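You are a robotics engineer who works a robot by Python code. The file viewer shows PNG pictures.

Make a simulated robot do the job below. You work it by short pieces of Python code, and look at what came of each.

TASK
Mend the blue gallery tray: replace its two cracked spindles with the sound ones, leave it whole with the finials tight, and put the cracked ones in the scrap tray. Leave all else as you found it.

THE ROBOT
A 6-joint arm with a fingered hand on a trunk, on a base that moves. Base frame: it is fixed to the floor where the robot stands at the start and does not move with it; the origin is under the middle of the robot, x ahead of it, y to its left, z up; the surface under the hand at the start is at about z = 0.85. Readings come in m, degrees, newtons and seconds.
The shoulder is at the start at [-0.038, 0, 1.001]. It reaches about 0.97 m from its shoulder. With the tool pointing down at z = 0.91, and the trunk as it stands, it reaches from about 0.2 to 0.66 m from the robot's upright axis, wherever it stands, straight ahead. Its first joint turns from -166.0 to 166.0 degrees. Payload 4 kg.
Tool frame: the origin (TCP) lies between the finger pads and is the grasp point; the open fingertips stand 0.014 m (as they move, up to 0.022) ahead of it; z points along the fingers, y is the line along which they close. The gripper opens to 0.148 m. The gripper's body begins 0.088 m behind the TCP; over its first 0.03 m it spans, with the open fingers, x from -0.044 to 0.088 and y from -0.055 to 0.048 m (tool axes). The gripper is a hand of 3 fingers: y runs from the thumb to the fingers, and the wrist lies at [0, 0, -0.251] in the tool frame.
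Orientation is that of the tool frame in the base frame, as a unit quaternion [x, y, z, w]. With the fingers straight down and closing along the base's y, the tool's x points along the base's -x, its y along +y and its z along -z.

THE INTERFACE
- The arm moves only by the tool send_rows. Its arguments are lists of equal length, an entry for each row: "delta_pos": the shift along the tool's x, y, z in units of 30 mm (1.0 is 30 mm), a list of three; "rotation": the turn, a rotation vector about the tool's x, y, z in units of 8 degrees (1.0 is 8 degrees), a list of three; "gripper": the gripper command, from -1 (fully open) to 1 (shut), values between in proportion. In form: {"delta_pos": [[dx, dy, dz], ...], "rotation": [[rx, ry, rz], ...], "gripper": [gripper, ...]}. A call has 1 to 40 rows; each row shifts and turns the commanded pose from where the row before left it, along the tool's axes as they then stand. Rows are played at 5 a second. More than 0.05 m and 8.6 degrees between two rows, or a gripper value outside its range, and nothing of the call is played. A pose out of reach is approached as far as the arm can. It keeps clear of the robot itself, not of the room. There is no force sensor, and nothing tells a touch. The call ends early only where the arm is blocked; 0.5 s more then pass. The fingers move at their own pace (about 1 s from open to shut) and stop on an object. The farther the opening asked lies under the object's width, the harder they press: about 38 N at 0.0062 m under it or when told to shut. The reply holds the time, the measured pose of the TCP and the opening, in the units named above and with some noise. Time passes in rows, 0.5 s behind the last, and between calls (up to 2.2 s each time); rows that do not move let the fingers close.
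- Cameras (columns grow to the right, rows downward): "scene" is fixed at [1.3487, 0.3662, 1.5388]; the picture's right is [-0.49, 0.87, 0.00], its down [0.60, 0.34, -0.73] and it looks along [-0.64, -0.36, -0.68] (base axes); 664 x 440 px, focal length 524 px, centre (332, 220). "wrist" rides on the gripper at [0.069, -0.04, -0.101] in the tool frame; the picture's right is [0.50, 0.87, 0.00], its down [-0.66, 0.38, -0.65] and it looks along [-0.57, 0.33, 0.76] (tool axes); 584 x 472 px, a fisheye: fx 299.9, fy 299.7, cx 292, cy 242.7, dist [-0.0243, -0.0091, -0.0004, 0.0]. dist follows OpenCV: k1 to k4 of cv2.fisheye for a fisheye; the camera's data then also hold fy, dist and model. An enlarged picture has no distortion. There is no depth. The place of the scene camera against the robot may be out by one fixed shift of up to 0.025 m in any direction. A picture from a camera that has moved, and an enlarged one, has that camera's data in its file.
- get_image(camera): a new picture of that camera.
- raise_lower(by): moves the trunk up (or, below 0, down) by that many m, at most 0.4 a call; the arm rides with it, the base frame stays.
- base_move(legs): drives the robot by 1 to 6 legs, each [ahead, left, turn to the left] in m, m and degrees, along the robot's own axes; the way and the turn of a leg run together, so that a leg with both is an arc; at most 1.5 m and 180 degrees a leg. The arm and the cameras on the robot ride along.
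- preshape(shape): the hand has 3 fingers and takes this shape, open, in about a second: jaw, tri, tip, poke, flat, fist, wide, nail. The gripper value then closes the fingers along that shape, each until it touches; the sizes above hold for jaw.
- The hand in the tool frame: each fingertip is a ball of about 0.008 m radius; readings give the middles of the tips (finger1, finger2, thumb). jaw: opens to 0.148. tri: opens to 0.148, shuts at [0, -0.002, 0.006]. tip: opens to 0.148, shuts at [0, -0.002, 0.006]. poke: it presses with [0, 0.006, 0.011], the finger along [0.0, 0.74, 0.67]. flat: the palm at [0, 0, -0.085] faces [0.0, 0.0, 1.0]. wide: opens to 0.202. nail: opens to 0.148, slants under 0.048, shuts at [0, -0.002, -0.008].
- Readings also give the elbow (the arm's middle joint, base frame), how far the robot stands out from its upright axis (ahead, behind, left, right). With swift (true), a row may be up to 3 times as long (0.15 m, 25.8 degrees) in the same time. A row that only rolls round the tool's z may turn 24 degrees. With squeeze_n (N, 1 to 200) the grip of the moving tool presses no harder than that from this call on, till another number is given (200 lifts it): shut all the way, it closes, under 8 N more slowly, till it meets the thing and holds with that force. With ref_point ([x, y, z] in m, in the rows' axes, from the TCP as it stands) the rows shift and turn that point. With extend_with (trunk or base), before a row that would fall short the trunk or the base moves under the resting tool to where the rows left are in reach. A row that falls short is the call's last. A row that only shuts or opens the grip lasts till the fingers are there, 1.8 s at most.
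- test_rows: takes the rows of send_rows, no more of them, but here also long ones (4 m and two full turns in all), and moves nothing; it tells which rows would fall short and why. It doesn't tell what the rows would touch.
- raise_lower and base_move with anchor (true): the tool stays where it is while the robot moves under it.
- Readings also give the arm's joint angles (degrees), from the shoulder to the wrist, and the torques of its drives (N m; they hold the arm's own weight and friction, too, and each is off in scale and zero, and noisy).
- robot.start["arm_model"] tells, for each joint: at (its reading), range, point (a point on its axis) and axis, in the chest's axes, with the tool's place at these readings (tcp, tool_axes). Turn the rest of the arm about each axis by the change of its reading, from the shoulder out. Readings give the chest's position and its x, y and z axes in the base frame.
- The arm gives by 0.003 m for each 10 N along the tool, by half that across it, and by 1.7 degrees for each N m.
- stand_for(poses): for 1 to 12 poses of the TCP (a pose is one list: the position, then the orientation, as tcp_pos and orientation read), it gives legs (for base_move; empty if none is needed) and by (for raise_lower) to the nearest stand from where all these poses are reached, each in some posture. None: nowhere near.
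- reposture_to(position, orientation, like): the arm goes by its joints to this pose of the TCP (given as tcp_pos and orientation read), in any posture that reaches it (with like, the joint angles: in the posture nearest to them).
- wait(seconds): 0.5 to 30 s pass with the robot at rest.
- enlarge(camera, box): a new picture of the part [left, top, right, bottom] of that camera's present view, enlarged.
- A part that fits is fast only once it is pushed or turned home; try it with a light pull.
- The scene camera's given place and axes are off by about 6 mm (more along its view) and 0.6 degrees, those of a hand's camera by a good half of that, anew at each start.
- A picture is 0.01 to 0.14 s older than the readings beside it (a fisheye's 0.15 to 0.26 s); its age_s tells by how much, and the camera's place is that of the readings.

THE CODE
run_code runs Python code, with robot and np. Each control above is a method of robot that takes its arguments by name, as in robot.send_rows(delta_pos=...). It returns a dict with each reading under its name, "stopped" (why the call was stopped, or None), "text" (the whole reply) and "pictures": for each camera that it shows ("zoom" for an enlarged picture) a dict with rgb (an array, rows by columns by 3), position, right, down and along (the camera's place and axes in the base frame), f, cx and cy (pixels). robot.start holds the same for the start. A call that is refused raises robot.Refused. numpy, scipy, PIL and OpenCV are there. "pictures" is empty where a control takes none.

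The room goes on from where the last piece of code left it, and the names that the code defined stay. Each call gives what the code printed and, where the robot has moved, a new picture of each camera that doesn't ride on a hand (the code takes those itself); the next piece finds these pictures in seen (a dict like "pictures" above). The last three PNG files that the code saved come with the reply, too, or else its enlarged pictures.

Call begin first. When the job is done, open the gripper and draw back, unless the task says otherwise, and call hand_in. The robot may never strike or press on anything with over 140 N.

Request:
begin()

```text
The code runs in /workdir/runs/start0.
clock: 0.0
tcp_pos: [0.3738, 0.2004, 1.0993]
orientation: [0.0, 1.0, 0.0, 0.0]
opening: 0.148
shape: jaw
fingertips: [[0.0715, 0.0406, 0.0056], [-0.071, 0.0403, 0.0059], [-0.0001, -0.0823, 0.0056]]
joint angles: [-30.9, 1.3, 0.0, 86.9, -5.8, 82.0, -58.8]
joint torques: [-1.17, -12.5, -0.45, -7.01, 0.06, 0.01, -0.12]
elbow: [0.0751, 0.0225, 1.3577]
trunk travel left (down, up): [-0.15, 0.167]
robot x, y, heading: [-0.0035, 0.0018, 0.1]
stands out: [0.457, 0.316, 0.358, 0.26]
chest position: [-0.0664, 0.0002, 1.0067]
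chest axes: [[0.9806, 0.0, -0.196], [0.0, 1.0, 0.0], [0.196, 0.0, 0.9806]]
at 0 s; pictures: scene
```

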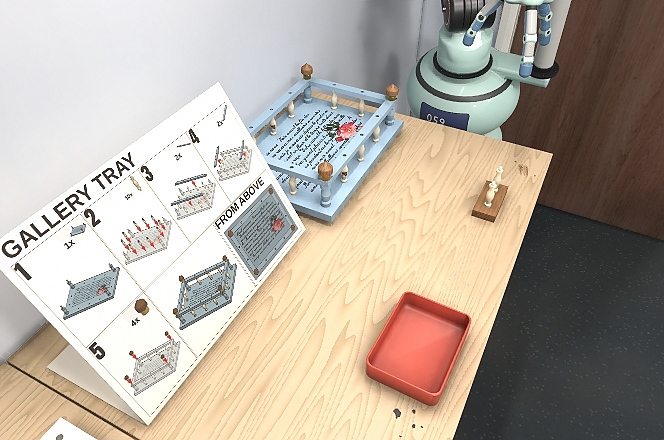

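```python
from PIL import Image
print(robot.start.keys())
print(robot.start['arm_model'])
def save(p,name):
    Image.fromarray(np.asarray(p['rgb']).astype(np.uint8)).save(name)
r=robot.enlarge(camera='scene',box=[230,40,420,230]); save(r['pictures']['zoom'],'a.png')
print(r['text'])
r=robot.enlarge(camera='scene',box=[0,70,320,430]); save(r['pictures']['zoom'],'b.png')
r=robot.get_image(camera='wrist'); save(r['pictures']['wrist'],'c.png')
print({k:v for k,v in r['pictures']['wrist'].items() if k!='rgb'})
```

```text
dict_keys(['stopped', 'text', 'clock', 'tcp_pos', 'orientation', 'opening', 'shape', 'fingertips', 'joint angles', 'joint torques', 'elbow', 'trunk travel left (down, up)', 'robot x, y, heading', 'stands out', 'chest position', 'chest axes', 'pictures', 'arm_model'])
{'at': [-30.9, 1.34, 0.0, 86.91, -5.84, 82.05, -58.78], 'range': [[-164.0, 164.0], [-84.0, 118.0], [0.0, 0.0], [2.0, 147.0], [-164.0, 164.0], [-115.0, 115.0], [-172.0, 172.0]], 'point': [[0.03, 0.0, -0.1675], [0.03, 0.0, 0.0], [0.0323, 0.0013, 0.1123], [0.0701, 0.024, 0.3734], [0.164, 0.0802, 0.4148], [0.3655, 0.2008, 0.422], [0.3793, 0.2008, 0.3534]], 'axis': [[0.0, 0.0, -1.0], [-0.5135, 0.8581, 0.0], [0.0, 0.0, 0.0], [-0.5135, 0.8581, 0.0], [0.8577, 0.5133, 0.0307], [-0.5082, 0.8552, -0.1018], [0.1964, 0.0, -0.9805]], 'slides': [False, False, False, False, False, False, False], 'tcp': [0.4148, 0.2008, 0.1762], 'tool_axes': [[-0.9805, 0.0001, -0.1964], [0.0001, 1.0, 0.0], [0.1964, 0.0, -0.9805]]}
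2.32 times; it has an f, cx and cy of its own
{'position': array([0.3061, 0.1617, 1.1993]), 'right': array([-4.997e-01,  8.662e-01,  4.000e-04]), 'down': array([0.6551, 0.3776, 0.6544]), 'along': array([ 0.5666,  0.3273, -0.7561]), 'f': 299.9, 'cx': 292.0, 'cy': 242.7, 'fy': 299.7, 'dist': array([-0.0243, -0.0091, -0.0004,  0.    ]), 'model': 'fisheye', 'age_s': 0.196}
at 0 s; pictures: a.png, b.png, c.png
```

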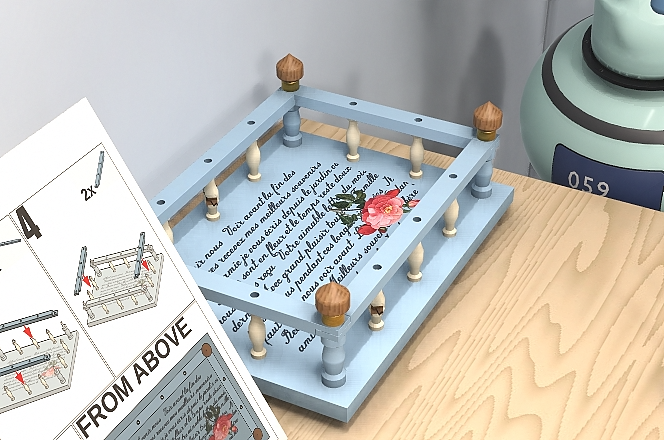

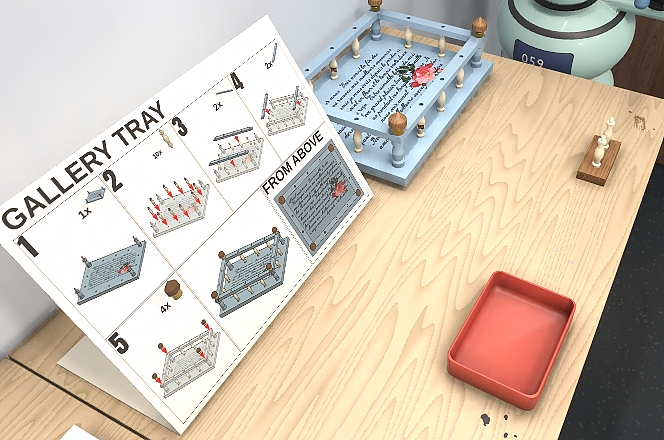

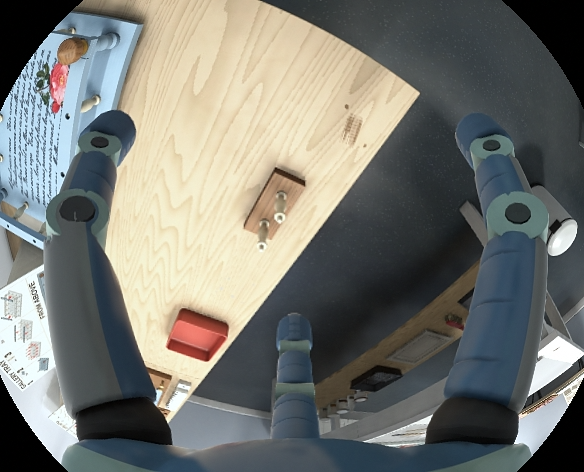

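```python
r=robot.enlarge(camera='scene',box=[110,150,230,280]); save(r['pictures']['zoom'],'a.png')
r=robot.enlarge(camera='scene',box=[170,100,310,230]); save(r['pictures']['zoom'],'b.png')
r=robot.enlarge(camera='scene',box=[80,240,260,400]); save(r['pictures']['zoom'],'c.png')
```

```text
at 0 s; pictures: a.png, b.png, c.png
```

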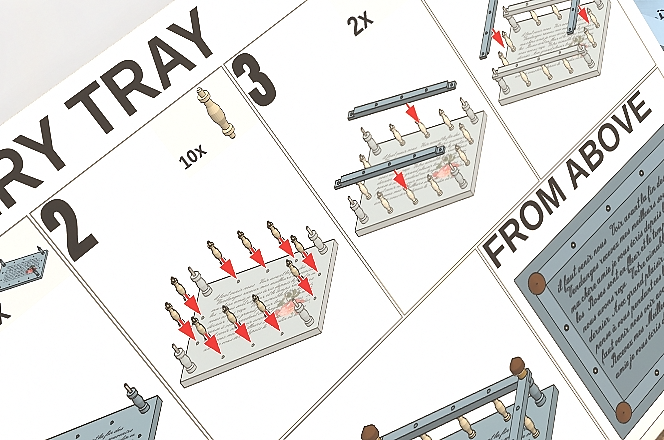

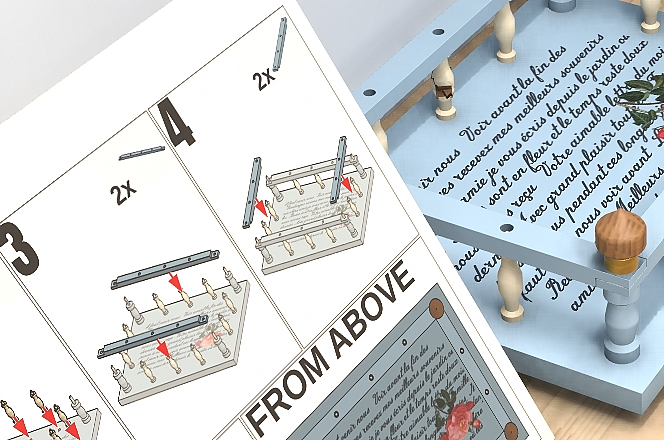

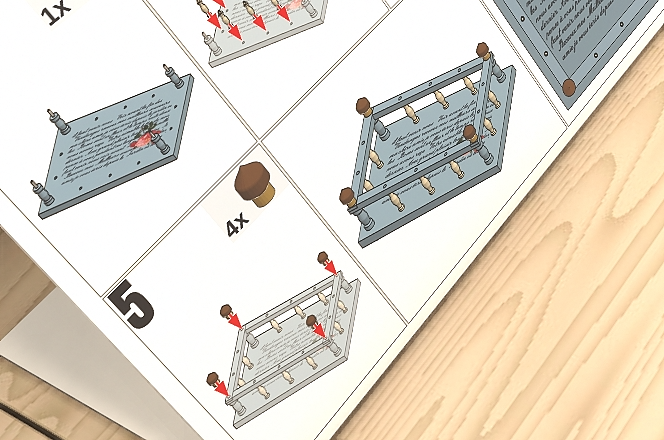

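```python
r=robot.enlarge(camera='scene',box=[280,145,390,225]); save(r['pictures']['zoom'],'a.png')
r=robot.enlarge(camera='scene',box=[245,55,355,145]); save(r['pictures']['zoom'],'b.png')
r=robot.enlarge(camera='scene',box=[440,155,550,228]); save(r['pictures']['zoom'],'c.png')
```

```text
at 0 s; pictures: a.png, b.png, c.png
```

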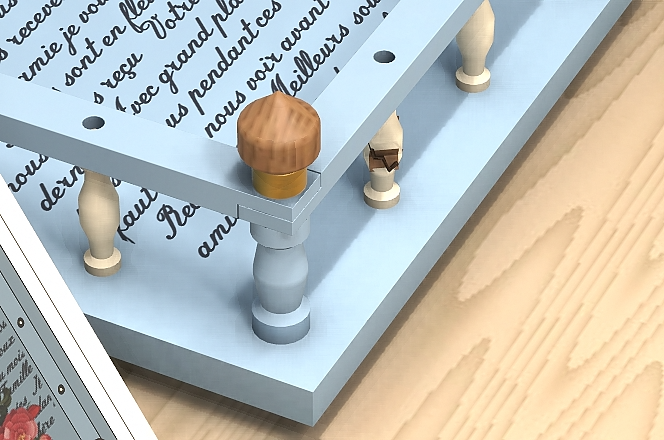

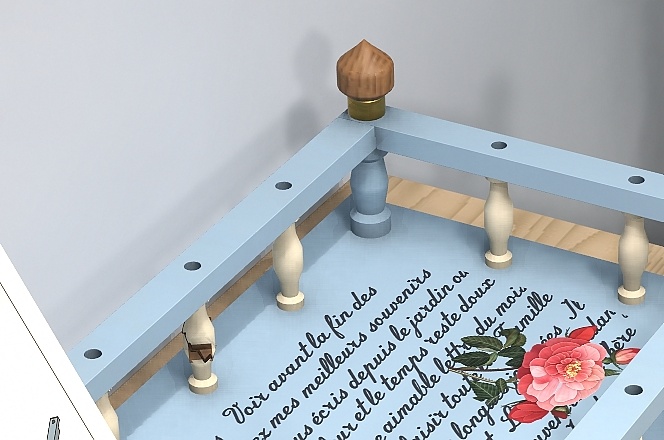

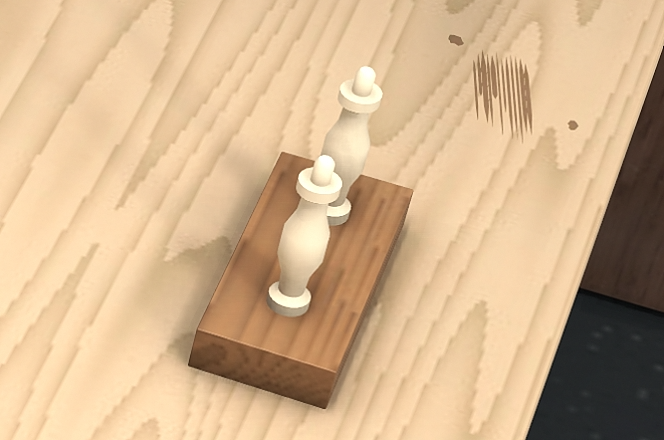

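```python
import cv2, pickle, json
from scipy.spatial.transform import Rotation as Rot
np.set_printoptions(precision=4,suppress=True,linewidth=150)
def ray(p,u,v):
    if p.get('model')=='fisheye':
        K=np.array([[p['f'],0,p['cx']],[0,p['fy'],p['cy']],[0,0,1.]])
        xy=cv2.fisheye.undistortPoints(np.array([[[u,v]]],float),K,np.array(p['dist'],float))[0,0]
    else:
        xy=np.array([(u-p['cx'])/p['f'],(v-p['cy'])/p['f']])
    d=np.array(p['right'])*xy[0]+np.array(p['down'])*xy[1]+np.array(p['along'])
    return np.array(p['position']),d/np.linalg.norm(d)
def onz(p,u,v,z):
    o,d=ray(p,u,v); return o+d*(z-o[2])/d[2]
S0=robot.start['pictures']['scene']
print({k:v for k,v in S0.items() if k!='rgb'})
for n,(u,v,z) in dict(tray_near=(332,222,.85),tray_r=(404,128,.85),tab_corner=(552,153,.85),tab_edge=(453,439,.85),tab_back=(408,116,.85),hold1=(471,215,.85),hold2=(494,222,.85),hold3=(508,190,.85),scrap=(418,358,.86),card1=(150,424,.85),card2=(305,230,.85),card3=(48,368,.85),finA=(325,170,.95),finB=(392,90,.95),finC=(307,69,.95),postA=(326,205,.865),postB=(388,122,.865),postC=(307,101,.865),wall=(8,363,.85)).items():
    print(n,onz(S0,u,v,z))
```

```text
{'position': array([1.3487, 0.3662, 1.5388]), 'right': array([-0.4916,  0.8708,  0.    ]), 'down': array([ 0.5958,  0.3363, -0.7293]), 'along': array([-0.6351, -0.3585, -0.6842]), 'f': 523.7, 'cx': 332.0, 'cy': 220.0, 'age_s': 0.056}
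tray_near [0.7142 0.008  0.85  ]
tray_r [ 0.3487 -0.0027  0.85  ]
tab_corner [0.2788 0.3246 0.85  ]
tab_edge [1.0009 0.3546 0.85  ]
tab_back [ 0.2954 -0.0155  0.85  ]
hold1 [0.5643 0.2334 0.85  ]
hold2 [0.5617 0.2781 0.85  ]
hold3 [0.454  0.2749 0.85  ]
scrap [0.9159 0.2679 0.86  ]
card1 [ 1.1835 -0.0109  0.85  ]
card2 [ 0.7583 -0.0255  0.85  ]
card3 [ 1.1939 -0.203   0.85  ]
finA [ 0.692  -0.0192  0.95  ]
finB [ 0.3665 -0.0343  0.95  ]
finC [ 0.3754 -0.2513  0.95  ]
postA [ 0.6919 -0.0179  0.865 ]
postB [ 0.3656 -0.0377  0.865 ]
postC [ 0.3779 -0.253   0.865 ]
wall [ 1.2175 -0.2618  0.85  ]
at 0 s; pictures: none, as the robot has not moved
```

```python
def Rdown(yaw):  # yaw=0: start orientation
    return Rot.from_euler('z',yaw,degrees=True)*Rot.from_quat([0,1,0,0])
P=[(0.692,-0.018),(0.366,-0.036),(0.377,-0.252),(0.703,-0.235)]
poses=[[x,y,z]+list(Rdown(0).as_quat()) for x,y in P for z in (0.93,1.03)]
r=robot.stand_for(poses=poses); print(r['text'])
for p in poses:
    print(p[:3],robot.stand_for(poses=[p])['text'])
r=robot.enlarge(camera='scene',box=[380,0,600,150]); save(r['pictures']['zoom'],'a.png')
# card top corners
for n,(u,v) in dict(top_near=(219,82),bot_near=(305,230),bot_far=(150,424)).items():
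    o,d=ray(S0,u,v)
    print(n,[ (o+d*(z-o[2])/d[2]).round(3) for z in (0.85,1.0,1.05,1.1,1.15)])
```

```text
legs: [[0.45, 0.15, 0.0], [0.0, 0.0, -15.0]]
by: -0.1
[0.692, -0.018, 0.93] legs: [[0.15, 0.0, 0.0]]
by: 0.1
[0.692, -0.018, 1.03] legs: [[0.225, 0.0, 0.0]]
by: 0.0
[0.366, -0.036, 0.93] legs: []
by: 0.0
[0.366, -0.036, 1.03] legs: []
by: 0.0
[0.377, -0.252, 0.93] legs: []
by: 0.0
[0.377, -0.252, 1.03] legs: []
by: 0.0
[0.703, -0.235, 0.93] legs: [[0.3, 0.0, 0.0]]
by: -0.1
[0.703, -0.235, 1.03] legs: [[0.225, 0.0, 0.0]]
by: 0.0
top_near [array([ 0.388, -0.523,  0.85 ]), array([ 0.597, -0.329,  1.   ]), array([ 0.667, -0.265,  1.05 ]), array([ 0.737, -0.2  ,  1.1  ]), array([ 0.807, -0.136,  1.15 ])]
bot_near [array([ 0.758, -0.025,  0.85 ]), array([0.887, 0.06 , 1.   ]), array([0.93 , 0.088, 1.05 ]), array([0.973, 0.117, 1.1  ]), array([1.015, 0.145, 1.15 ])]
bot_far [array([ 1.184, -0.011,  0.85 ]), array([1.22 , 0.071, 1.   ]), array([1.231, 0.099, 1.05 ]), array([1.243, 0.126, 1.1  ]), array([1.255, 0.153, 1.15 ])]
at 0 s; pictures: scene, a.png
```

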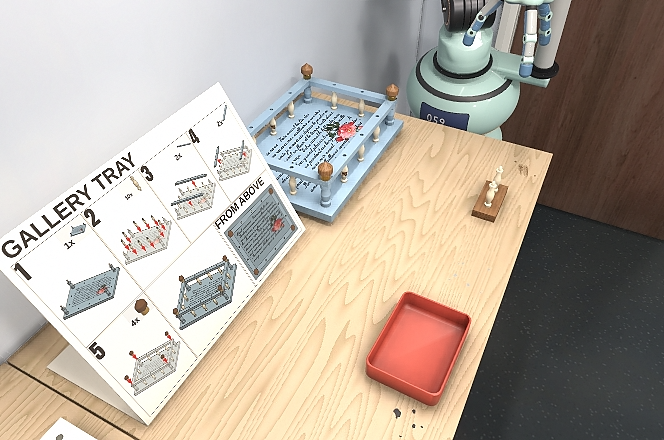

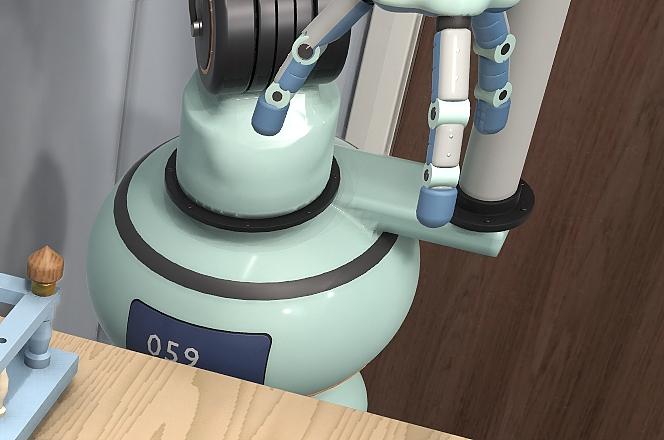

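```python
class St: pass
st=St()
st.p=np.array([0.3738,0.2004,1.0993]); st.R=Rot.from_quat([0,1,0,0]); st.g=-1.0; st.last=robot.start
def sync(r):
    st.p=np.array(r['tcp_pos'],float); st.R=Rot.from_quat(r['orientation']); st.last=r
def yaw_of(R):
    return (R*Rot.from_quat([0,1,0,0]).inv()).as_euler('zyx',degrees=True)[0]
def plan(way,p0=None,R0=None,g0=None,step=0.03,rstep=7.5):
    """way: list of (p,R,g[,step]); returns rows"""
    p=st.p.copy() if p0 is None else np.array(p0); R=st.R if R0 is None else R0; g=st.g if g0 is None else g0
    D=[];Ro=[];G=[];poses=[]
    for w in way:
        p1=p if w[0] is None else np.array(w[0],float); R1=R if w[1] is None else w[1]; g1=g if w[2] is None else w[2]
        s=w[3] if len(w)>3 else step
        rv=(R.inv()*R1).as_rotvec()
        n=max(1,int(np.ceil(np.linalg.norm(p1-p)/s-1e-6)),int(np.ceil(np.degrees(np.linalg.norm(rv))/rstep-1e-6)))
        pa,Ra=p,R
        for i in range(1,n+1):
            pb=p+(p1-p)*i/n; Rb=R*Rot.from_rotvec(rv*i/n)
            D.append([float(x) for x in Ra.inv().apply(pb-pa)/0.03]); Ro.append([float(x) for x in np.degrees((Ra.inv()*Rb).as_rotvec())/8]); G.append(float(g1)); poses.append((pb,Rb,g1))
            pa,Ra=pb,Rb
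        p,R,g=p1,R1,g1
    return D,Ro,G,poses
def show(r):
    R=Rot.from_quat(r['orientation'])
    print('t',r['clock'],'tcp',r['tcp_pos'],'err mm',((np.array(r['tcp_pos'])-st.p)*1000).round(1),'rot err',np.degrees((R*st.R.inv()).as_rotvec()).round(2),'open',r['opening'],'J',r['joint angles'],'stopped',r['stopped'])
def go(way,step=0.03,rstep=7.5,quiet=False,**kw):
    D,Ro,G,poses=plan(way,step=step,rstep=rstep)
    for i in range(0,len(D),40):
        r=robot.send_rows(delta_pos=D[i:i+40],rotation=Ro[i:i+40],gripper=G[i:i+40],**kw)
        st.p,st.R,st.g=poses[min(i+40,len(D))-1]; st.last=r
        if r['stopped']:
            show(r); print(r['text']); sync(r); raise RuntimeError('stopped')
    if not quiet: show(r)
    return r
def test(way,**kw):
    D,Ro,G,poses=plan(way,step=0.1,rstep=20,**kw)
    return robot.test_rows(delta_pos=D[:40],rotation=Ro[:40],gripper=G[:40])['text']
shots={}
def shot(name,cam='wrist',box=None,fn=None):
    r=robot.get_image(camera=cam) if box is None else robot.enlarge(camera=cam,box=[int(b) for b in box])
    p=dict(r['pictures'][cam if box is None else 'zoom']); p['tcp']=np.array(st.last['tcp_pos']); p['q']=np.array(st.last['orientation']); p['cmd']=(st.p.copy(),st.R)
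    shots[name]=p
    if fn: save(p,fn)
    return p
print(test([([0.42,-0.05,1.16],Rdown(0),None)]))
r=go([([0.38,0.2,1.16],None,None),([0.42,-0.05,1.16],Rdown(0),None)])
print(r['text'])
p=shot('o1',fn='a.png')
```

```text
every row is in reach
fingertips at the last pose, as now bent (base frame): [[0.349, -0.009, 1.153], [0.491, -0.009, 1.153], [0.42, -0.132, 1.153]]
t 2.9 tcp [0.4196, -0.0487, 1.1602] err mm [-0.4  1.3  0.2] rot err [0.34 0.   0.  ] open 0.148 J [7.7, 1.0, 0.0, 75.5, 1.7, 92.3, -97.6] stopped None
clock: 2.9
tcp_pos: [0.4196, -0.0487, 1.1602]
orientation: [0.0, 1.0, 0.003, 0.0]
opening: 0.148
shape: jaw
fingertips: [[0.0715, 0.0406, 0.0056], [-0.071, 0.0403, 0.0059], [-0.0001, -0.0823, 0.0056]]
joint angles: [7.7, 1.0, 0.0, 75.5, 1.7, 92.3, -97.6]
joint torques: [-0.31, -12.24, -0.51, -7.07, -0.04, 0.1, -0.13]
elbow: [0.0794, -0.0063, 1.357]
joints allow a turn about the tool's z of: [270.0, -70.0]
trunk travel left (down, up): [-0.15, 0.167]
robot x, y, heading: [-0.0035, 0.0018, 0.1]
stands out: [0.503, 0.316, 0.359, 0.26]
chest position: [-0.0664, 0.0003, 1.0067]
chest axes: [[0.9806, 0.0, -0.196], [0.0, 1.0, -0.0001], [0.196, 0.0001, 0.9806]]
at 3 s; pictures: scene, a.png
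```

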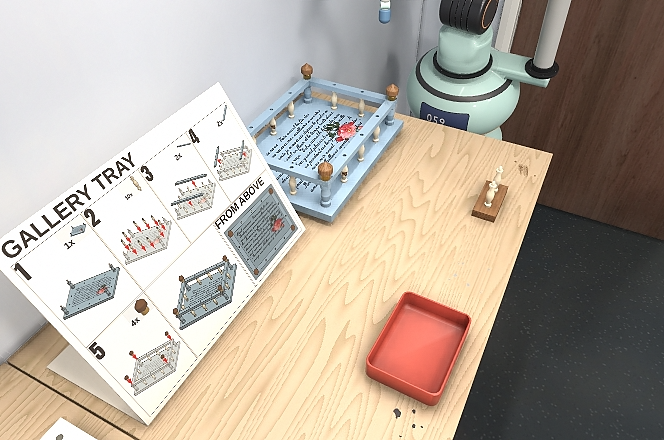

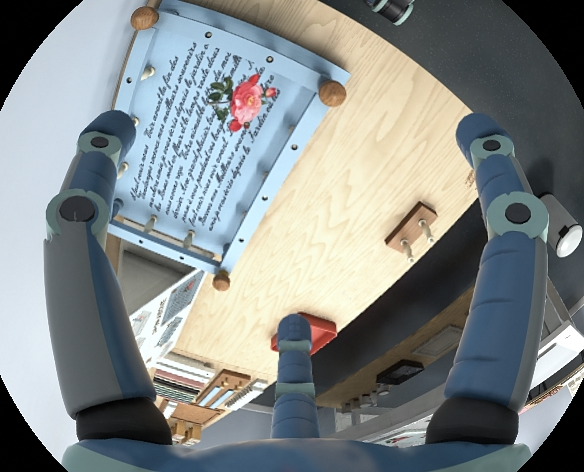

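```python
go([(None,Rdown(-60),None)]); shot('o2',fn='a.png')
go([(None,Rdown(-120),None)]); shot('o3',fn='b.png')
go([([0.42,0.05,1.16],Rdown(-200),None)]); shot('o4',fn='c.png')
```

```text
t 5.0 tcp [0.4196, -0.049, 1.1597] err mm [-0.4  1.  -0.3] rot err [-0.31 -0.08 -0.26] open 0.148 J [7.6, 0.9, 0.0, 75.7, 1.4, 92.1, -37.1] stopped None
t 7.0 tcp [0.4197, -0.0497, 1.1594] err mm [-0.3  0.3 -0.6] rot err [ 0.07 -0.35 -0.16] open 0.148 J [7.8, 0.7, 0.0, 76.0, 1.6, 91.8, 22.6] stopped None
t 9.5 tcp [0.4203, 0.0502, 1.1588] err mm [ 0.3  0.2 -1.2] rot err [-0.11  0.02 -0.04] open 0.148 J [-7.8, 1.0, 0.0, 75.6, -1.6, 92.2, 117.7] stopped None
at 10 s; pictures: scene, a.png, b.png, c.png
```

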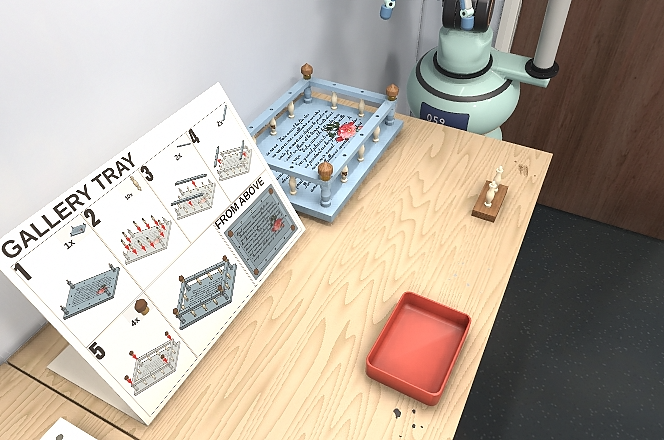

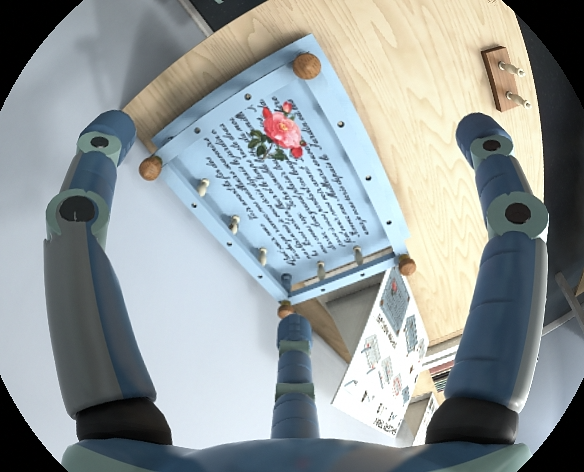

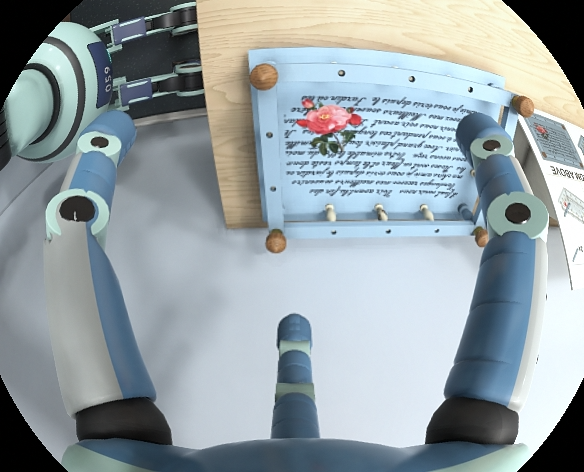

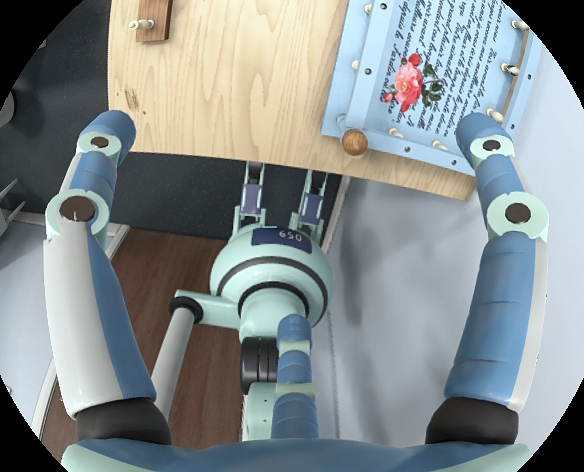

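```python
def tri(obs,rayf=None):
    rayf=rayf or ray
    A=np.zeros((3,3));b=np.zeros(3);L=[]
    for n,u,v in obs:
        o,d=rayf(shots[n] if isinstance(n,str) else n,u,v); M=np.eye(3)-np.outer(d,d); A+=M; b+=M@o; L.append((o,M))
    x=np.linalg.solve(A,b)
    return x,np.array([np.linalg.norm(M@(x-o)) for o,M in L])*1000
print('B',tri([('o1',332,93),('o2',307,66),('o3',264,76),('o4',354,142)]))
print('C',tri([('o1',144,17),('o2',150,168),('o3',276,241)]))
print('A',tri([('o1',221,282),('o2',407,266),('o3',523,105)]))
print('D',tri([('o2',285,310),('o3',481,238)]))
print('table corner',tri([('o2',121,108),('o3',225,228),('o4',467,200)]))
print('tray cornerB',tri([('o1',351,74),('o2',310,34),('o3',249,49),('o4',321,134)]))
print('card top',tri([('o2',333,402),('o3',572,289),(S0,219,82)]))
for n,u,v in [('o3',135,118),('o3',205,110),('o4',342,177),('o4',325,225)]:
    print('floor/wall',onz(shots[n],u,v,0.0))
for n,u,v in [('o2',307,318),('o2',350,365),('o3',260,228),('o1',117,95)]:
    print('back edge',onz(shots[n],u,v,0.85))
```

```text
B (array([ 0.3911, -0.0192,  0.95  ]), array([3.8439, 5.1871, 2.9024, 5.9716]))
C (array([ 0.3959, -0.2518,  0.9277]), array([0.9677, 2.8605, 2.3753]))
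A (array([ 0.7199, -0.0107,  0.9456]), array([1.4892, 2.6266, 1.6287]))
D (array([ 0.7525, -0.2581,  0.9162]), array([0.9734, 0.9734]))
table corner (array([ 0.2975, -0.2958,  0.8382]), array([12.506 ,  3.2019,  9.327 ]))
tray cornerB (array([0.365 , 0.0053, 0.8674]), array([4.3851, 4.059 , 4.732 , 6.1339]))
card top (array([ 0.7648, -0.1741,  1.1184]), array([4.5555, 4.6095, 1.5044]))
floor/wall [-0.3062 -0.2861  0.    ]
floor/wall [ 0.0471 -0.295   0.    ]
floor/wall [-0.1256 -0.2913  0.    ]
floor/wall [-0.4235 -0.2789  0.    ]
back edge [ 0.8828 -0.2767  0.85  ]
back edge [ 1.1949 -0.2876  0.85  ]
back edge [ 0.365  -0.2906  0.85  ]
back edge [ 0.5358 -0.2867  0.85  ]
at 10 s; pictures: none, as the robot has not moved
```

```python
import datetime
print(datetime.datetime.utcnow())
go([([0.45,0.0,1.12],Rdown(-120),None)])
for i in range(5):
    r=robot.wait(seconds=0.5); print(r['tcp_pos'],r['orientation'],r['joint angles'],r['joint torques'],r['chest position'],r['robot x, y, heading'])
p=shot('t0'); print({k:v for k,v in p.items() if k!='rgb'})
p=shot('t1',box=[180,20,400,200],fn='a.png'); print(p['rgb'].shape,{k:v for k,v in p.items() if k!='rgb'})
for g in (-0.5,0,0.3,0.5,0.7,0.85,1):
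    r=go([(None,None,g)],quiet=True); print(g,r['opening'],r['fingertips'])
    if g==0.5: shot('t2',fn='b.png')
shot('t3',fn='c.png')
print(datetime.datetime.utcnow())
```

```text
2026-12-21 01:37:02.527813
t 12.2 tcp [0.4491, -0.0002, 1.12] err mm [-0.9 -0.2  0. ] rot err [-0.31  0.08  0.  ] open 0.148 J [-0.2, 4.9, 0.0, 76.7, -0.3, 87.2, 30.2] stopped None
[0.4492, -0.0002, 1.12] [0.867, 0.499, -0.002, 0.002] [-0.2, 4.9, 0.0, 76.7, -0.3, 87.1, 30.4] [0.03, -14.14, -0.5, -7.32, 0.07, -0.09, -0.08] [-0.0664, 0.0002, 1.0067] [-0.0035, 0.0018, 0.1]
[0.4493, -0.0002, 1.12] [0.867, 0.499, -0.002, 0.002] [-0.2, 4.9, 0.0, 76.7, -0.3, 87.1, 30.4] [-0.39, -14.15, -0.53, -6.95, 0.16, -0.04, -0.16] [-0.0664, 0.0002, 1.0067] [-0.0035, 0.0018, 0.1]
[0.4493, -0.0002, 1.12] [0.867, 0.499, -0.002, 0.002] [-0.2, 4.9, 0.0, 76.7, -0.3, 87.1, 30.4] [-0.28, -13.89, -0.41, -6.87, 0.06, -0.04, -0.11] [-0.0664, 0.0002, 1.0067] [-0.0035, 0.0018, 0.1]
[0.4493, -0.0002, 1.12] [0.867, 0.498, -0.002, 0.002] [-0.2, 4.9, 0.0, 76.7, -0.3, 87.1, 30.4] [-0.1, -14.39, -0.58, -6.93, 0.09, -0.07, -0.19] [-0.0664, 0.0002, 1.0067] [-0.0035, 0.0018, 0.1]
[0.4493, -0.0002, 1.12] [0.867, 0.498, -0.002, 0.002] [-0.2, 4.9, 0.0, 76.7, -0.3, 87.1, 30.4] [-0.44, -14.24, -0.61, -6.65, 0.03, 0.0, -0.14] [-0.0664, 0.0002, 1.0067] [-0.0035, 0.0018, 0.1]
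{'position': array([0.451 , 0.0796, 1.2224]), 'right': array([ 1.    , -0.0023,  0.0003]), 'down': array([-0.002 , -0.7532,  0.6578]), 'along': array([-0.0013, -0.6578, -0.7532]), 'f': 299.9, 'cx': 292.0, 'cy': 242.7, 'fy': 299.7, 'dist': array([-0.0243, -0.0091, -0.0004,  0.    ]), 'model': 'fisheye', 'age_s': 0.185, 'tcp': array([ 0.4491, -0.0002,  1.12  ]), 'q': array([ 0.866,  0.5  , -0.002,  0.002]), 'cmd': (array([0.45, 0.  , 1.12]), Rotation.from_matrix(array([[ 0.5  ,  0.866,  0.   ],
                            [ 0.866, -0.5  ,  0.   ],
                            [ 0.   ,  0.   , -1.   ]])))}
(584, 584, 3) {'position': array([0.451 , 0.0796, 1.2224]), 'right': array([ 1.    , -0.0023,  0.0003]), 'down': array([-0.002 , -0.7532,  0.6578]), 'along': array([-0.0013, -0.6578, -0.7532]), 'f': 582.0, 'cx': 297.9, 'cy': 630.2, 'age_s': 0.185, 'tcp': array([ 0.4491, -0.0002,  1.12  ]), 'q': array([ 0.866,  0.5  , -0.002,  0.002]), 'cmd': (array([0.45, 0.  , 1.12]), Rotation.from_matrix(array([[ 0.5  ,  0.866,  0.   ],
                            [ 0.866, -0.5  ,  0.   ],
                            [ 0.   ,  0.   , -1.   ]])))}
-0.5 0.1069 [[0.0547, 0.031, 0.006], [-0.0536, 0.0309, 0.0059], [-0.0001, -0.0629, 0.0056]]
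0 0.0726 [[0.038, 0.0216, 0.0057], [-0.0391, 0.0214, 0.007], [-0.0002, -0.0451, 0.0064]]
0.3 0.0514 [[0.0289, 0.0165, 0.0049], [-0.0285, 0.0173, 0.0064], [0.0004, -0.0331, 0.0064]]
0.5 0.0348 [[0.0163, 0.0087, 0.0031], [-0.0166, 0.0093, 0.0029], [0.0004, -0.0206, 0.0027]]
0.7 0.0219 [[0.016, 0.0091, 0.0063], [-0.0163, 0.0083, 0.0062], [0.0004, -0.0191, 0.0065]]
0.85 0.0112 [[0.011, 0.0065, 0.005], [-0.0117, 0.0058, 0.0054], [-0.0002, -0.013, 0.0056]]
1 0.0002 [[0.0058, 0.0047, 0.0066], [-0.0058, 0.0039, 0.0058], [0.0005, -0.0044, 0.0051]]
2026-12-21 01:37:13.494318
at 23 s; pictures: scene, a.png, b.png, c.png
```

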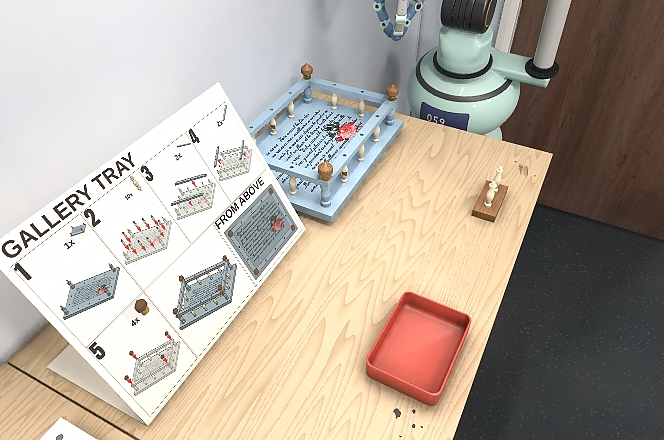

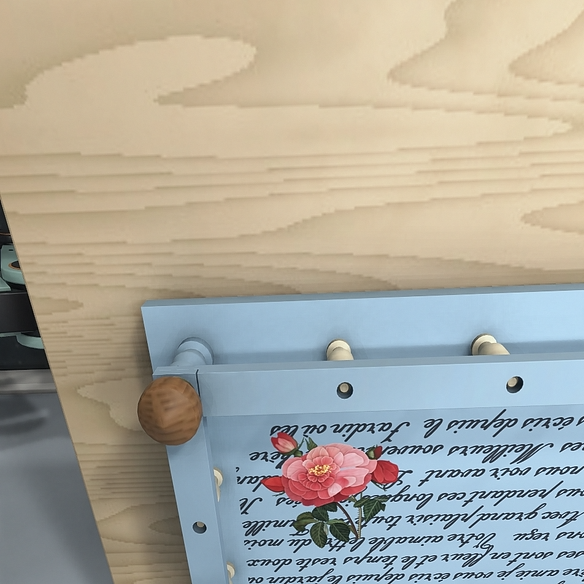

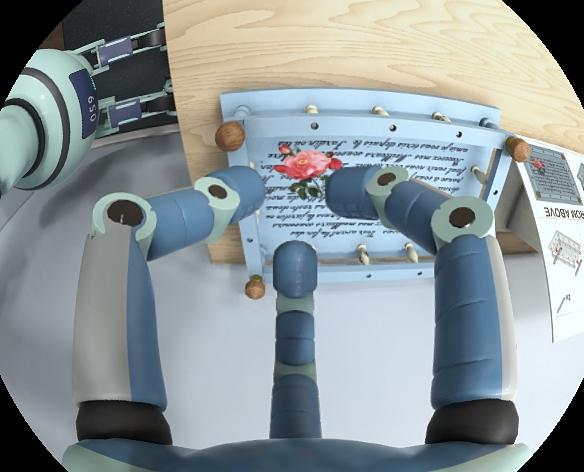

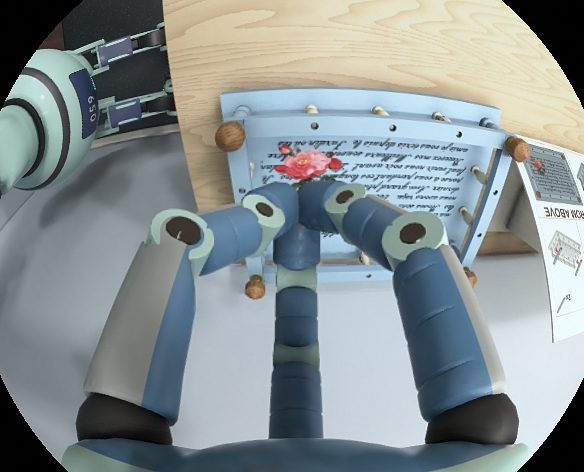

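```python
def proj(p,X):
    X=np.atleast_2d(X)-np.array(p['position']); c=np.stack([X@np.array(p['right']),X@np.array(p['down']),X@np.array(p['along'])],1)
    if p.get('model')=='fisheye':
        rr=np.hypot(c[:,0],c[:,1]); th=np.arctan2(rr,c[:,2]); k=p['dist']
        td=th*(1+k[0]*th**2+k[1]*th**4+k[2]*th**6+k[3]*th**8); s=td/np.maximum(rr,1e-12)
        return np.stack([p['cx']+p['f']*c[:,0]*s,p['cy']+p['fy']*c[:,1]*s],1)
    return np.stack([p['cx']+p['f']*c[:,0]/c[:,2],p['cy']+p['f']*c[:,1]/c[:,2]],1)
def look(name,X,half=60,fn=None,cam='wrist'):
    p=shot('_tmp',cam=cam); u,v=proj(p,X)[0]; H,W=p['rgb'].shape[:2]
    hx,hy=(half,half) if cam=='wrist' else (half,half*440/664)
    u=min(max(u,hx),W-hx); v=min(max(v,hy),H-hy)
    return shot(name,cam=cam,box=[round(u-hx),round(v-hy),round(u+hx),round(v+hy)],fn=fn)
go([(None,None,-1)],quiet=True)
T=np.array([0.49,-0.12,0.868])
def tilt(ax,deg): return Rot.from_euler(ax,deg,degrees=True)
views=[([0.47,-0.06,1.04],Rdown(-120)),([0.47,-0.10,1.05],Rdown(-120)),([0.48,-0.02,1.14],Rdown(-120)),
([0.48,0.03,1.06],tilt('x',-20)*Rdown(-120)),([0.48,-0.09,1.06],tilt('x',20)*Rdown(-120)),
([0.54,-0.09,1.05],Rdown(-165)),([0.55,-0.11,1.05],Rdown(-210)),([0.50,-0.11,1.06],tilt('y',-18)*Rdown(-210)),([0.50,-0.11,1.08],Rdown(-255)),
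([0.44,-0.09,1.05],Rdown(-75)),([0.43,-0.11,1.04],Rdown(-30)),([0.47,-0.11,1.06],tilt('y',20)*Rdown(-30)),([0.40,-0.11,1.06],tilt('y',-18)*Rdown(-30)),([0.46,-0.11,1.08],Rdown(15)),([0.48,-0.10,1.08],Rdown(55))]
cal=[]
for i,(pp,RR) in enumerate(views):
    if i==9: go([(None,Rdown(-165),None)],quiet=True)
    t=test([(pp,RR,None)])
    if not t.startswith('every row'): print(i,t); continue
    go([(pp,RR,None)],quiet=True); st.last=robot.wait(seconds=0.6); show(st.last)
    look(f'c{i}',T,half=85); cal.append(f'c{i}')
ims=[cv2.resize(shots[n]['rgb'],(292,292),interpolation=cv2.INTER_AREA) for n in cal]
while len(ims)%4: ims.append(ims[0]*0)
Image.fromarray(np.vstack([np.hstack(ims[i:i+4]) for i in range(0,len(ims),4)])).save('a.png')
```

```text
t 26.6 tcp [0.4703, -0.0598, 1.0382] err mm [ 0.3  0.2 -1.8] rot err [-0.31  0.08 -0.25] open 0.1478 J [7.5, 9.2, 0.0, 83.9, 1.2, 75.7, 22.4] stopped None
t 28.0 tcp [0.4705, -0.0988, 1.0486] err mm [ 0.5  1.2 -1.4] rot err [-0.2  -0.11 -0.1 ] open 0.1478 J [12.7, 10.2, 0.0, 81.0, 2.4, 77.7, 17.1] stopped None
t 30.0 tcp [0.4785, -0.0199, 1.1389] err mm [-1.5  0.1 -1.1] rot err [-0.1  -0.06 -0.25] open 0.1478 J [2.5, 10.4, 0.0, 65.5, 0.4, 92.8, 27.6] stopped None
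t 31.8 tcp [0.4808, 0.03, 1.0597] err mm [ 0.8  0.  -0.3] rot err [-0.16 -0.06  0.06] open 0.1478 J [-14.6, 12.5, 0.0, 78.4, -22.5, 83.8, 47.9] stopped None
t 34.0 tcp [0.4808, -0.0891, 1.0595] err mm [ 0.8  0.9 -0.5] rot err [-0.05  0.2   0.09] open 0.1478 J [21.2, 15.9, 0.0, 73.8, 22.5, 87.8, 6.2] stopped None
t 36.4 tcp [0.5398, -0.0885, 1.0494] err mm [-0.2  1.5 -0.6] rot err [ 0.03 -0.23  0.06] open 0.1478 J [10.0, 21.9, 0.0, 62.2, 1.9, 84.6, 65.1] stopped None
t 38.5 tcp [0.5504, -0.1085, 1.0506] err mm [0.4 1.5 0.6] rot err [-0.03 -0.11 -0.02] open 0.1478 J [12.0, 24.9, 0.0, 57.2, 2.4, 86.7, 108.1] stopped None
t 40.1 tcp [0.499, -0.109, 1.0586] err mm [-1.   1.  -1.4] rot err [-0.06  0.02  0.06] open 0.1478 J [15.5, 3.4, 0.0, 91.3, 9.0, 57.3, 101.4] stopped None
t 42.4 tcp [0.5004, -0.1091, 1.0799] err mm [ 0.4  0.9 -0.1] rot err [ 0.18 -0.14  0.11] open 0.1478 J [13.4, 15.4, 0.0, 68.0, 2.8, 85.5, 151.4] stopped None
t 48.5 tcp [0.44, -0.0905, 1.05] err mm [ 0.  -0.5  0. ] rot err [-0.05 -0.25  0.11] open 0.1478 J [12.3, 5.2, 0.0, 88.1, 2.4, 75.5, -27.7] stopped None
t 50.6 tcp [0.4298, -0.1099, 1.0393] err mm [-0.2  0.1 -0.7] rot err [ 0.11 -0.03  0.2 ] open 0.1478 J [15.4, 4.7, 0.0, 90.7, 3.4, 73.6, -76.2] stopped None
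t 52.3 tcp [0.471, -0.1099, 1.0589] err mm [ 1.   0.1 -1.1] rot err [ 0.02 -0.34  0.01] open 0.1478 J [11.8, 25.8, 0.0, 56.6, -1.9, 105.9, -72.1] stopped None
t 54.6 tcp [0.3993, -0.1094, 1.06] err mm [-0.7  0.6  0. ] rot err [ 0.05 -0.01  0.08] open 0.1478 J [20.5, -10.9, 0.0, 109.3, 12.2, 54.5, -85.2] stopped None
t 57.0 tcp [0.4596, -0.1095, 1.0794] err mm [-0.4  0.5 -0.6] rot err [ 0.1   0.13 -0.05] open 0.1478 J [14.6, 8.7, 0.0, 78.3, 2.9, 82.1, -119.7] stopped None
t 59.2 tcp [0.4791, -0.1001, 1.0809] err mm [-0.9 -0.1  0.9] rot err [0.2  0.11 0.03] open 0.1478 J [12.8, 11.5, 0.0, 73.9, 2.6, 83.6, -157.8] stopped None
at 59 s; pictures: scene, a.png
```

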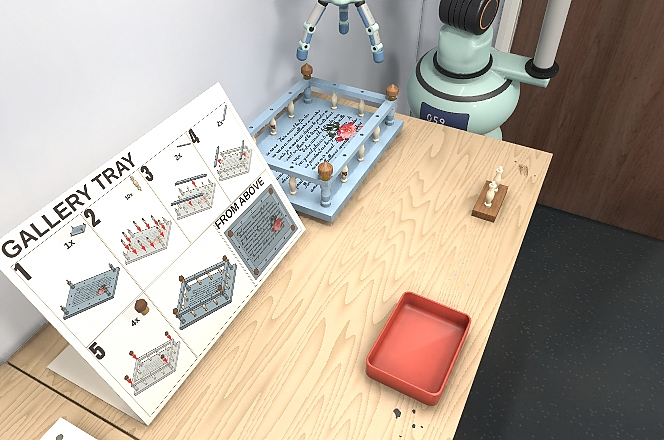

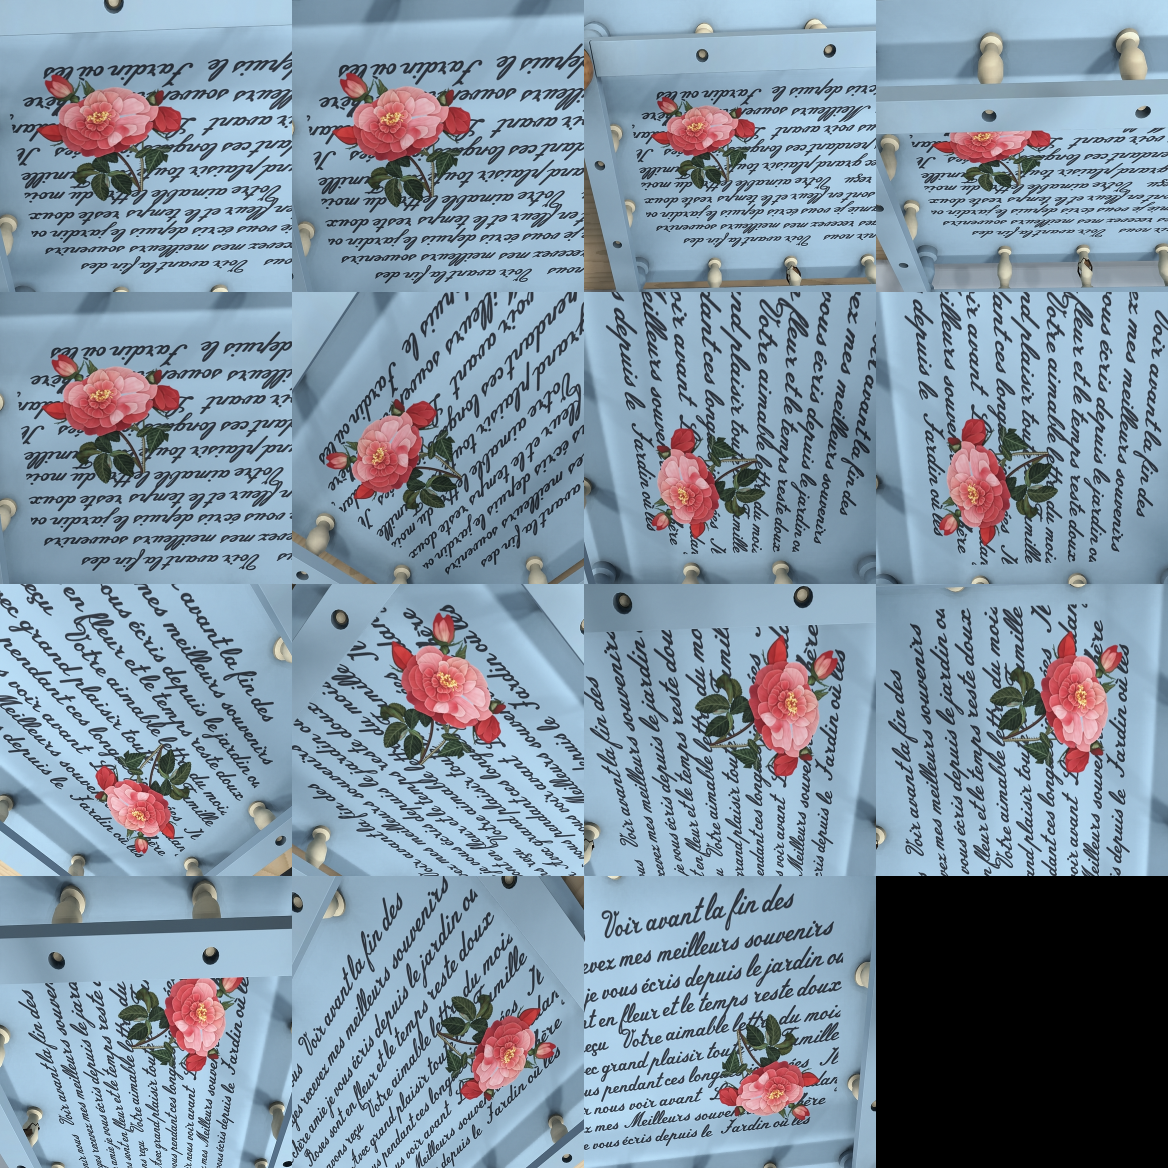

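```python
from scipy.optimize import least_squares
CAL=dict(w=np.zeros(6))
def camR(p): 
    M=np.stack([p['right'],p['down'],p['along']],1); U,_,Vt=np.linalg.svd(M); return U@Vt
def corr(p,x=None):
    x=CAL['w'] if x is None else x
    M=camR(p); q=dict(p); M2=M@Rot.from_rotvec(x[:3]).as_matrix()
    q['position']=np.array(p['position'])+M@x[3:6]; q['right'],q['down'],q['along']=M2.T
    return q
def rectify(p,x0,x1,y0,y1,z,res=0.00025):
    # picture: columns = -y (left to right), rows = -x (top to bottom): as seen from above, x ahead up
    ys=y1-res*(np.arange(int(round((y1-y0)/res)))+.5); xs=x1-res*(np.arange(int(round((x1-x0)/res)))+.5)
    Y,X=np.meshgrid(ys,xs); Pts=np.stack([X.ravel(),Y.ravel(),np.full(X.size,z)],1)
    uv=(proj(p,Pts)-0.5).astype(np.float32).reshape(X.shape+(2,))
    return cv2.remap(np.ascontiguousarray(p['rgb']),uv[...,0],uv[...,1],cv2.INTER_CUBIC)
def rays(p,uv):
    uv=np.atleast_2d(uv).astype(float)
    if p.get('model')=='fisheye':
        K=np.array([[p['f'],0,p['cx']],[0,p['fy'],p['cy']],[0,0,1.]])
        xy=cv2.fisheye.undistortPoints(uv[:,None,:],K,np.array(p['dist'],float))[:,0]
    else: xy=(uv-[p['cx'],p['cy']])/p['f']
    d=xy[:,:1]*np.array(p['right'])+xy[:,1:]*np.array(p['down'])+np.array(p['along'])
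    return d/np.linalg.norm(d,axis=1,keepdims=True)
def onzs(p,uv,z):
    d=rays(p,uv); o=np.array(p['position']); return o+d*((z-o[2])/d[:,2:3])
sift=cv2.SIFT_create()
def feats(p,box,z,res=0.0003):
    im=rectify(p,*box,z,res); g=cv2.cvtColor(im,cv2.COLOR_RGB2GRAY)
    mask=cv2.erode((im.sum(2)>0).astype(np.uint8),np.ones((15,15)))
    k,d=sift.detectAndCompute(g,mask); pt=np.array([a.pt for a in k])-0.25
    X=np.stack([box[1]-res*(pt[:,1]+.5),box[3]-res*(pt[:,0]+.5),np.full(len(pt),z)],1)
    return X,d
def match(F1,F2,maxd=0.02,thr=0.0006):
    m=cv2.BFMatcher().knnMatch(F1[1],F2[1],k=2)
    ij=np.array([(a.queryIdx,a.trainIdx) for a,b in m if a.distance<0.7*b.distance and np.linalg.norm(F1[0][a.queryIdx]-F2[0][a.trainIdx])<maxd])
    if len(ij)<15: return None
    H,inl=cv2.findHomography(F1[0][ij[:,0],:2]*1000,F2[0][ij[:,1],:2]*1000,cv2.RANSAC,thr*1000)
    if H is None: return None
    return ij[inl[:,0]>0]
box=(0.40,0.64,-0.23,-0.03)
FF={n:feats(corr(shots[n]),box,0.868) for n in cal}
pairs=[]
for i,a in enumerate(cal):
    for b in cal[i+1:]:
        ij=match(FF[a],FF[b])
        if ij is not None and len(ij)>20:
            ij=ij[np.random.permutation(len(ij))[:80]]
            pairs.append((a,b,proj(corr(shots[a]),FF[a][0][ij[:,0]]),proj(corr(shots[b]),FF[b][0][ij[:,1]])))
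print(len(pairs))
def resid(x,per=False):
    C={n:corr(shots[n],x[:6]) for n in cal}; out=[]
    for a,b,ua,ub in pairs: out.append(((onzs(C[a],ua,x[6])-onzs(C[b],ub,x[6]))[:,:2]*1000))
    return out if per else np.concatenate(out).ravel()
x0=np.r_[np.zeros(6),0.868]; print('before',resid(x0).std())
s=least_squares(resid,x0,x_scale=0.001,loss='soft_l1',f_scale=0.3); print(s.x*1000,np.degrees(s.x[:3]),resid(s.x).std())
rr=resid(s.x,True)
for n in cal:
    e=[r.mean(0)*(1 if a==n else -1) for (a,b,_,_),r in zip(pairs,rr) if n in(a,b)]
    print(n,len(e),np.mean(e,0))
```

```text
105
before 3.78137409839345
[ -2.3457   2.0273  -6.2409  -2.7241  -0.0874   9.0173 878.5877] [-0.1344  0.1162 -0.3576] 0.7283260453574729
c0 14 [-0.2012 -1.0909]
c1 14 [-0.1302 -0.2875]
c2 14 [-0.0375  0.2302]
c3 14 [-0.6897 -0.168 ]
c4 14 [-0.298   0.2159]
c5 14 [-0.7837 -0.9434]
c6 14 [0.9667 0.11  ]
c7 14 [1.0406 0.1115]
c8 14 [ 0.1761 -0.0345]
c9 14 [-0.1695  0.2366]
c10 14 [-0.3858 -0.0809]
c11 14 [0.9394 0.371 ]
c12 14 [-0.5681  0.9016]
c13 14 [0.0079 0.7612]
c14 14 [ 0.1331 -0.3328]
at 59 s; pictures: none, as the robot has not moved
```

```python
def corr2(p,x):
    q=corr(p,x[:6]); q['f']=p['f']*(1+x[7]); q['cx']=p['cx']+x[8]*p['f']; q['cy']=p['cy']+x[9]*p['f']; return q
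def resid2(x,per=False):
    C={n:corr2(shots[n],x) for n in cal}; out=[]
    for a,b,ua,ub in pairs: out.append(((onzs(C[a],ua,x[6])-onzs(C[b],ub,x[6]))[:,:2]*1000))
    return out if per else np.concatenate(out).ravel()
s2=least_squares(resid2,np.r_[s.x,0,0,0],x_scale=0.001); print(s2.x*1000,resid2(s2.x).std())
# free pose per view
def resid3(x):
    C={n:corr(shots[n],x[6*i:6*i+6]) for i,n in enumerate(cal)}; out=[]
    for a,b,ua,ub in pairs: out.append(((onzs(C[a],ua,x[-1])-onzs(C[b],ub,x[-1]))[:,:2]*1000).ravel())
    X=x[:-1].reshape(-1,6); 
    return np.r_[np.concatenate(out),((X-X.mean(0))*[200,200,200,500,500,500]).ravel()]
s3=least_squares(resid3,np.r_[np.tile(s.x[:6],len(cal)),s.x[6]],x_scale=0.001,max_nfev=15)
print(resid3(s3.x)[:-90].std(),s3.x[-1])
X=s3.x[:-1].reshape(-1,6)
print('mean',np.degrees(X.mean(0)[:3]),X.mean(0)[3:]*1000)
for n,x in zip(cal,X):
    M=camR(shots[n]); d=x-X.mean(0)
    print(n,'cam rot',np.degrees(d[:3]).round(2),'world rot',np.degrees(M@d[:3]).round(2),'world t',(M@d[3:]*1000).round(2), shots[n]['f'],shots[n]['cx'],shots[n]['cy'])
```

```text
[-14.8236  -1.7959  -7.12    -3.0704   1.2906   2.4073 878.3681  15.7021  -5.4292  16.8557] 0.7137108306345529
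0.05409987005152004 0.8794488900290229
mean [ 0.2585 -0.1114 -0.2708] [-1.6726  1.7653 11.1195]
c0 cam rot [ 0.1   0.01 -0.  ] world rot [ 0.1  -0.01  0.01] world t [ 0.22  0.29 -0.54] 882.4 218.9 546.0
c1 cam rot [ 0.04 -0.01  0.01] world rot [ 0.04 -0.   -0.01] world t [-0.01  0.72  0.35] 785.6 221.2 654.2
c2 cam rot [-0.11  0.03 -0.02] world rot [-0.11 -0.01  0.04] world t [ 0.15 -0.58 -1.12] 883.0 262.4 561.5
c3 cam rot [-0.05  0.04 -0.01] world rot [-0.05 -0.01  0.04] world t [ 0.52 -0.09  0.15] 872.3 262.4 576.8
c4 cam rot [ 0.03 -0.01 -0.05] world rot [0.03 0.02 0.04] world t [ 0.4  -0.25  0.35] 929.2 255.2 444.2
c5 cam rot [ 0.02 -0.08  0.05] world rot [ 0.03  0.01 -0.09] world t [0.75 0.83 0.46] 875.3 342.8 564.5
c6 cam rot [-0.04  0.03  0.08] world rot [-0.07  0.04 -0.04] world t [-0.63  0.24  0.56] 887.2 255.1 552.2
c7 cam rot [-0.03  0.03 -0.07] world rot [0.   0.03 0.07] world t [-0.93  0.01 -0.29] 898.9 251.3 526.1
c8 cam rot [ 0.06 -0.03  0.07] world rot [-0.05 -0.03 -0.07] world t [-0.16  0.18  0.17] 708.3 240.6 709.9
c9 cam rot [-0.03  0.07 -0.02] world rot [ 0.01 -0.05  0.06] world t [-0.01 -0.27 -0.45] 877.0 247.9 564.4
c10 cam rot [-0.02  0.01 -0.03] world rot [-0.02 -0.02  0.03] world t [-0.51  0.21  1.4 ] 892.1 332.2 542.8
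c11 cam rot [ 0.08 -0.01  0.04] world rot [ 0.    0.08 -0.04] world t [-0.42 -0.17 -0.72] 916.7 328.6 482.0
c12 cam rot [-0.02 -0.07 -0.  ] world rot [-0.04 -0.02 -0.06] world t [ 0.79 -0.42 -0.29] 788.5 330.9 659.4
c13 cam rot [-0.01 -0.05 -0.05] world rot [-0.04 -0.06  0.01] world t [-0.38 -0.62  0.15] 733.2 387.9 684.2
c14 cam rot [-0.02  0.05  0.  ] world rot [0.02 0.04 0.03] world t [ 0.22 -0.05 -0.17] 649.1 331.9 740.2
at 59 s; pictures: none, as the robot has not moved
```

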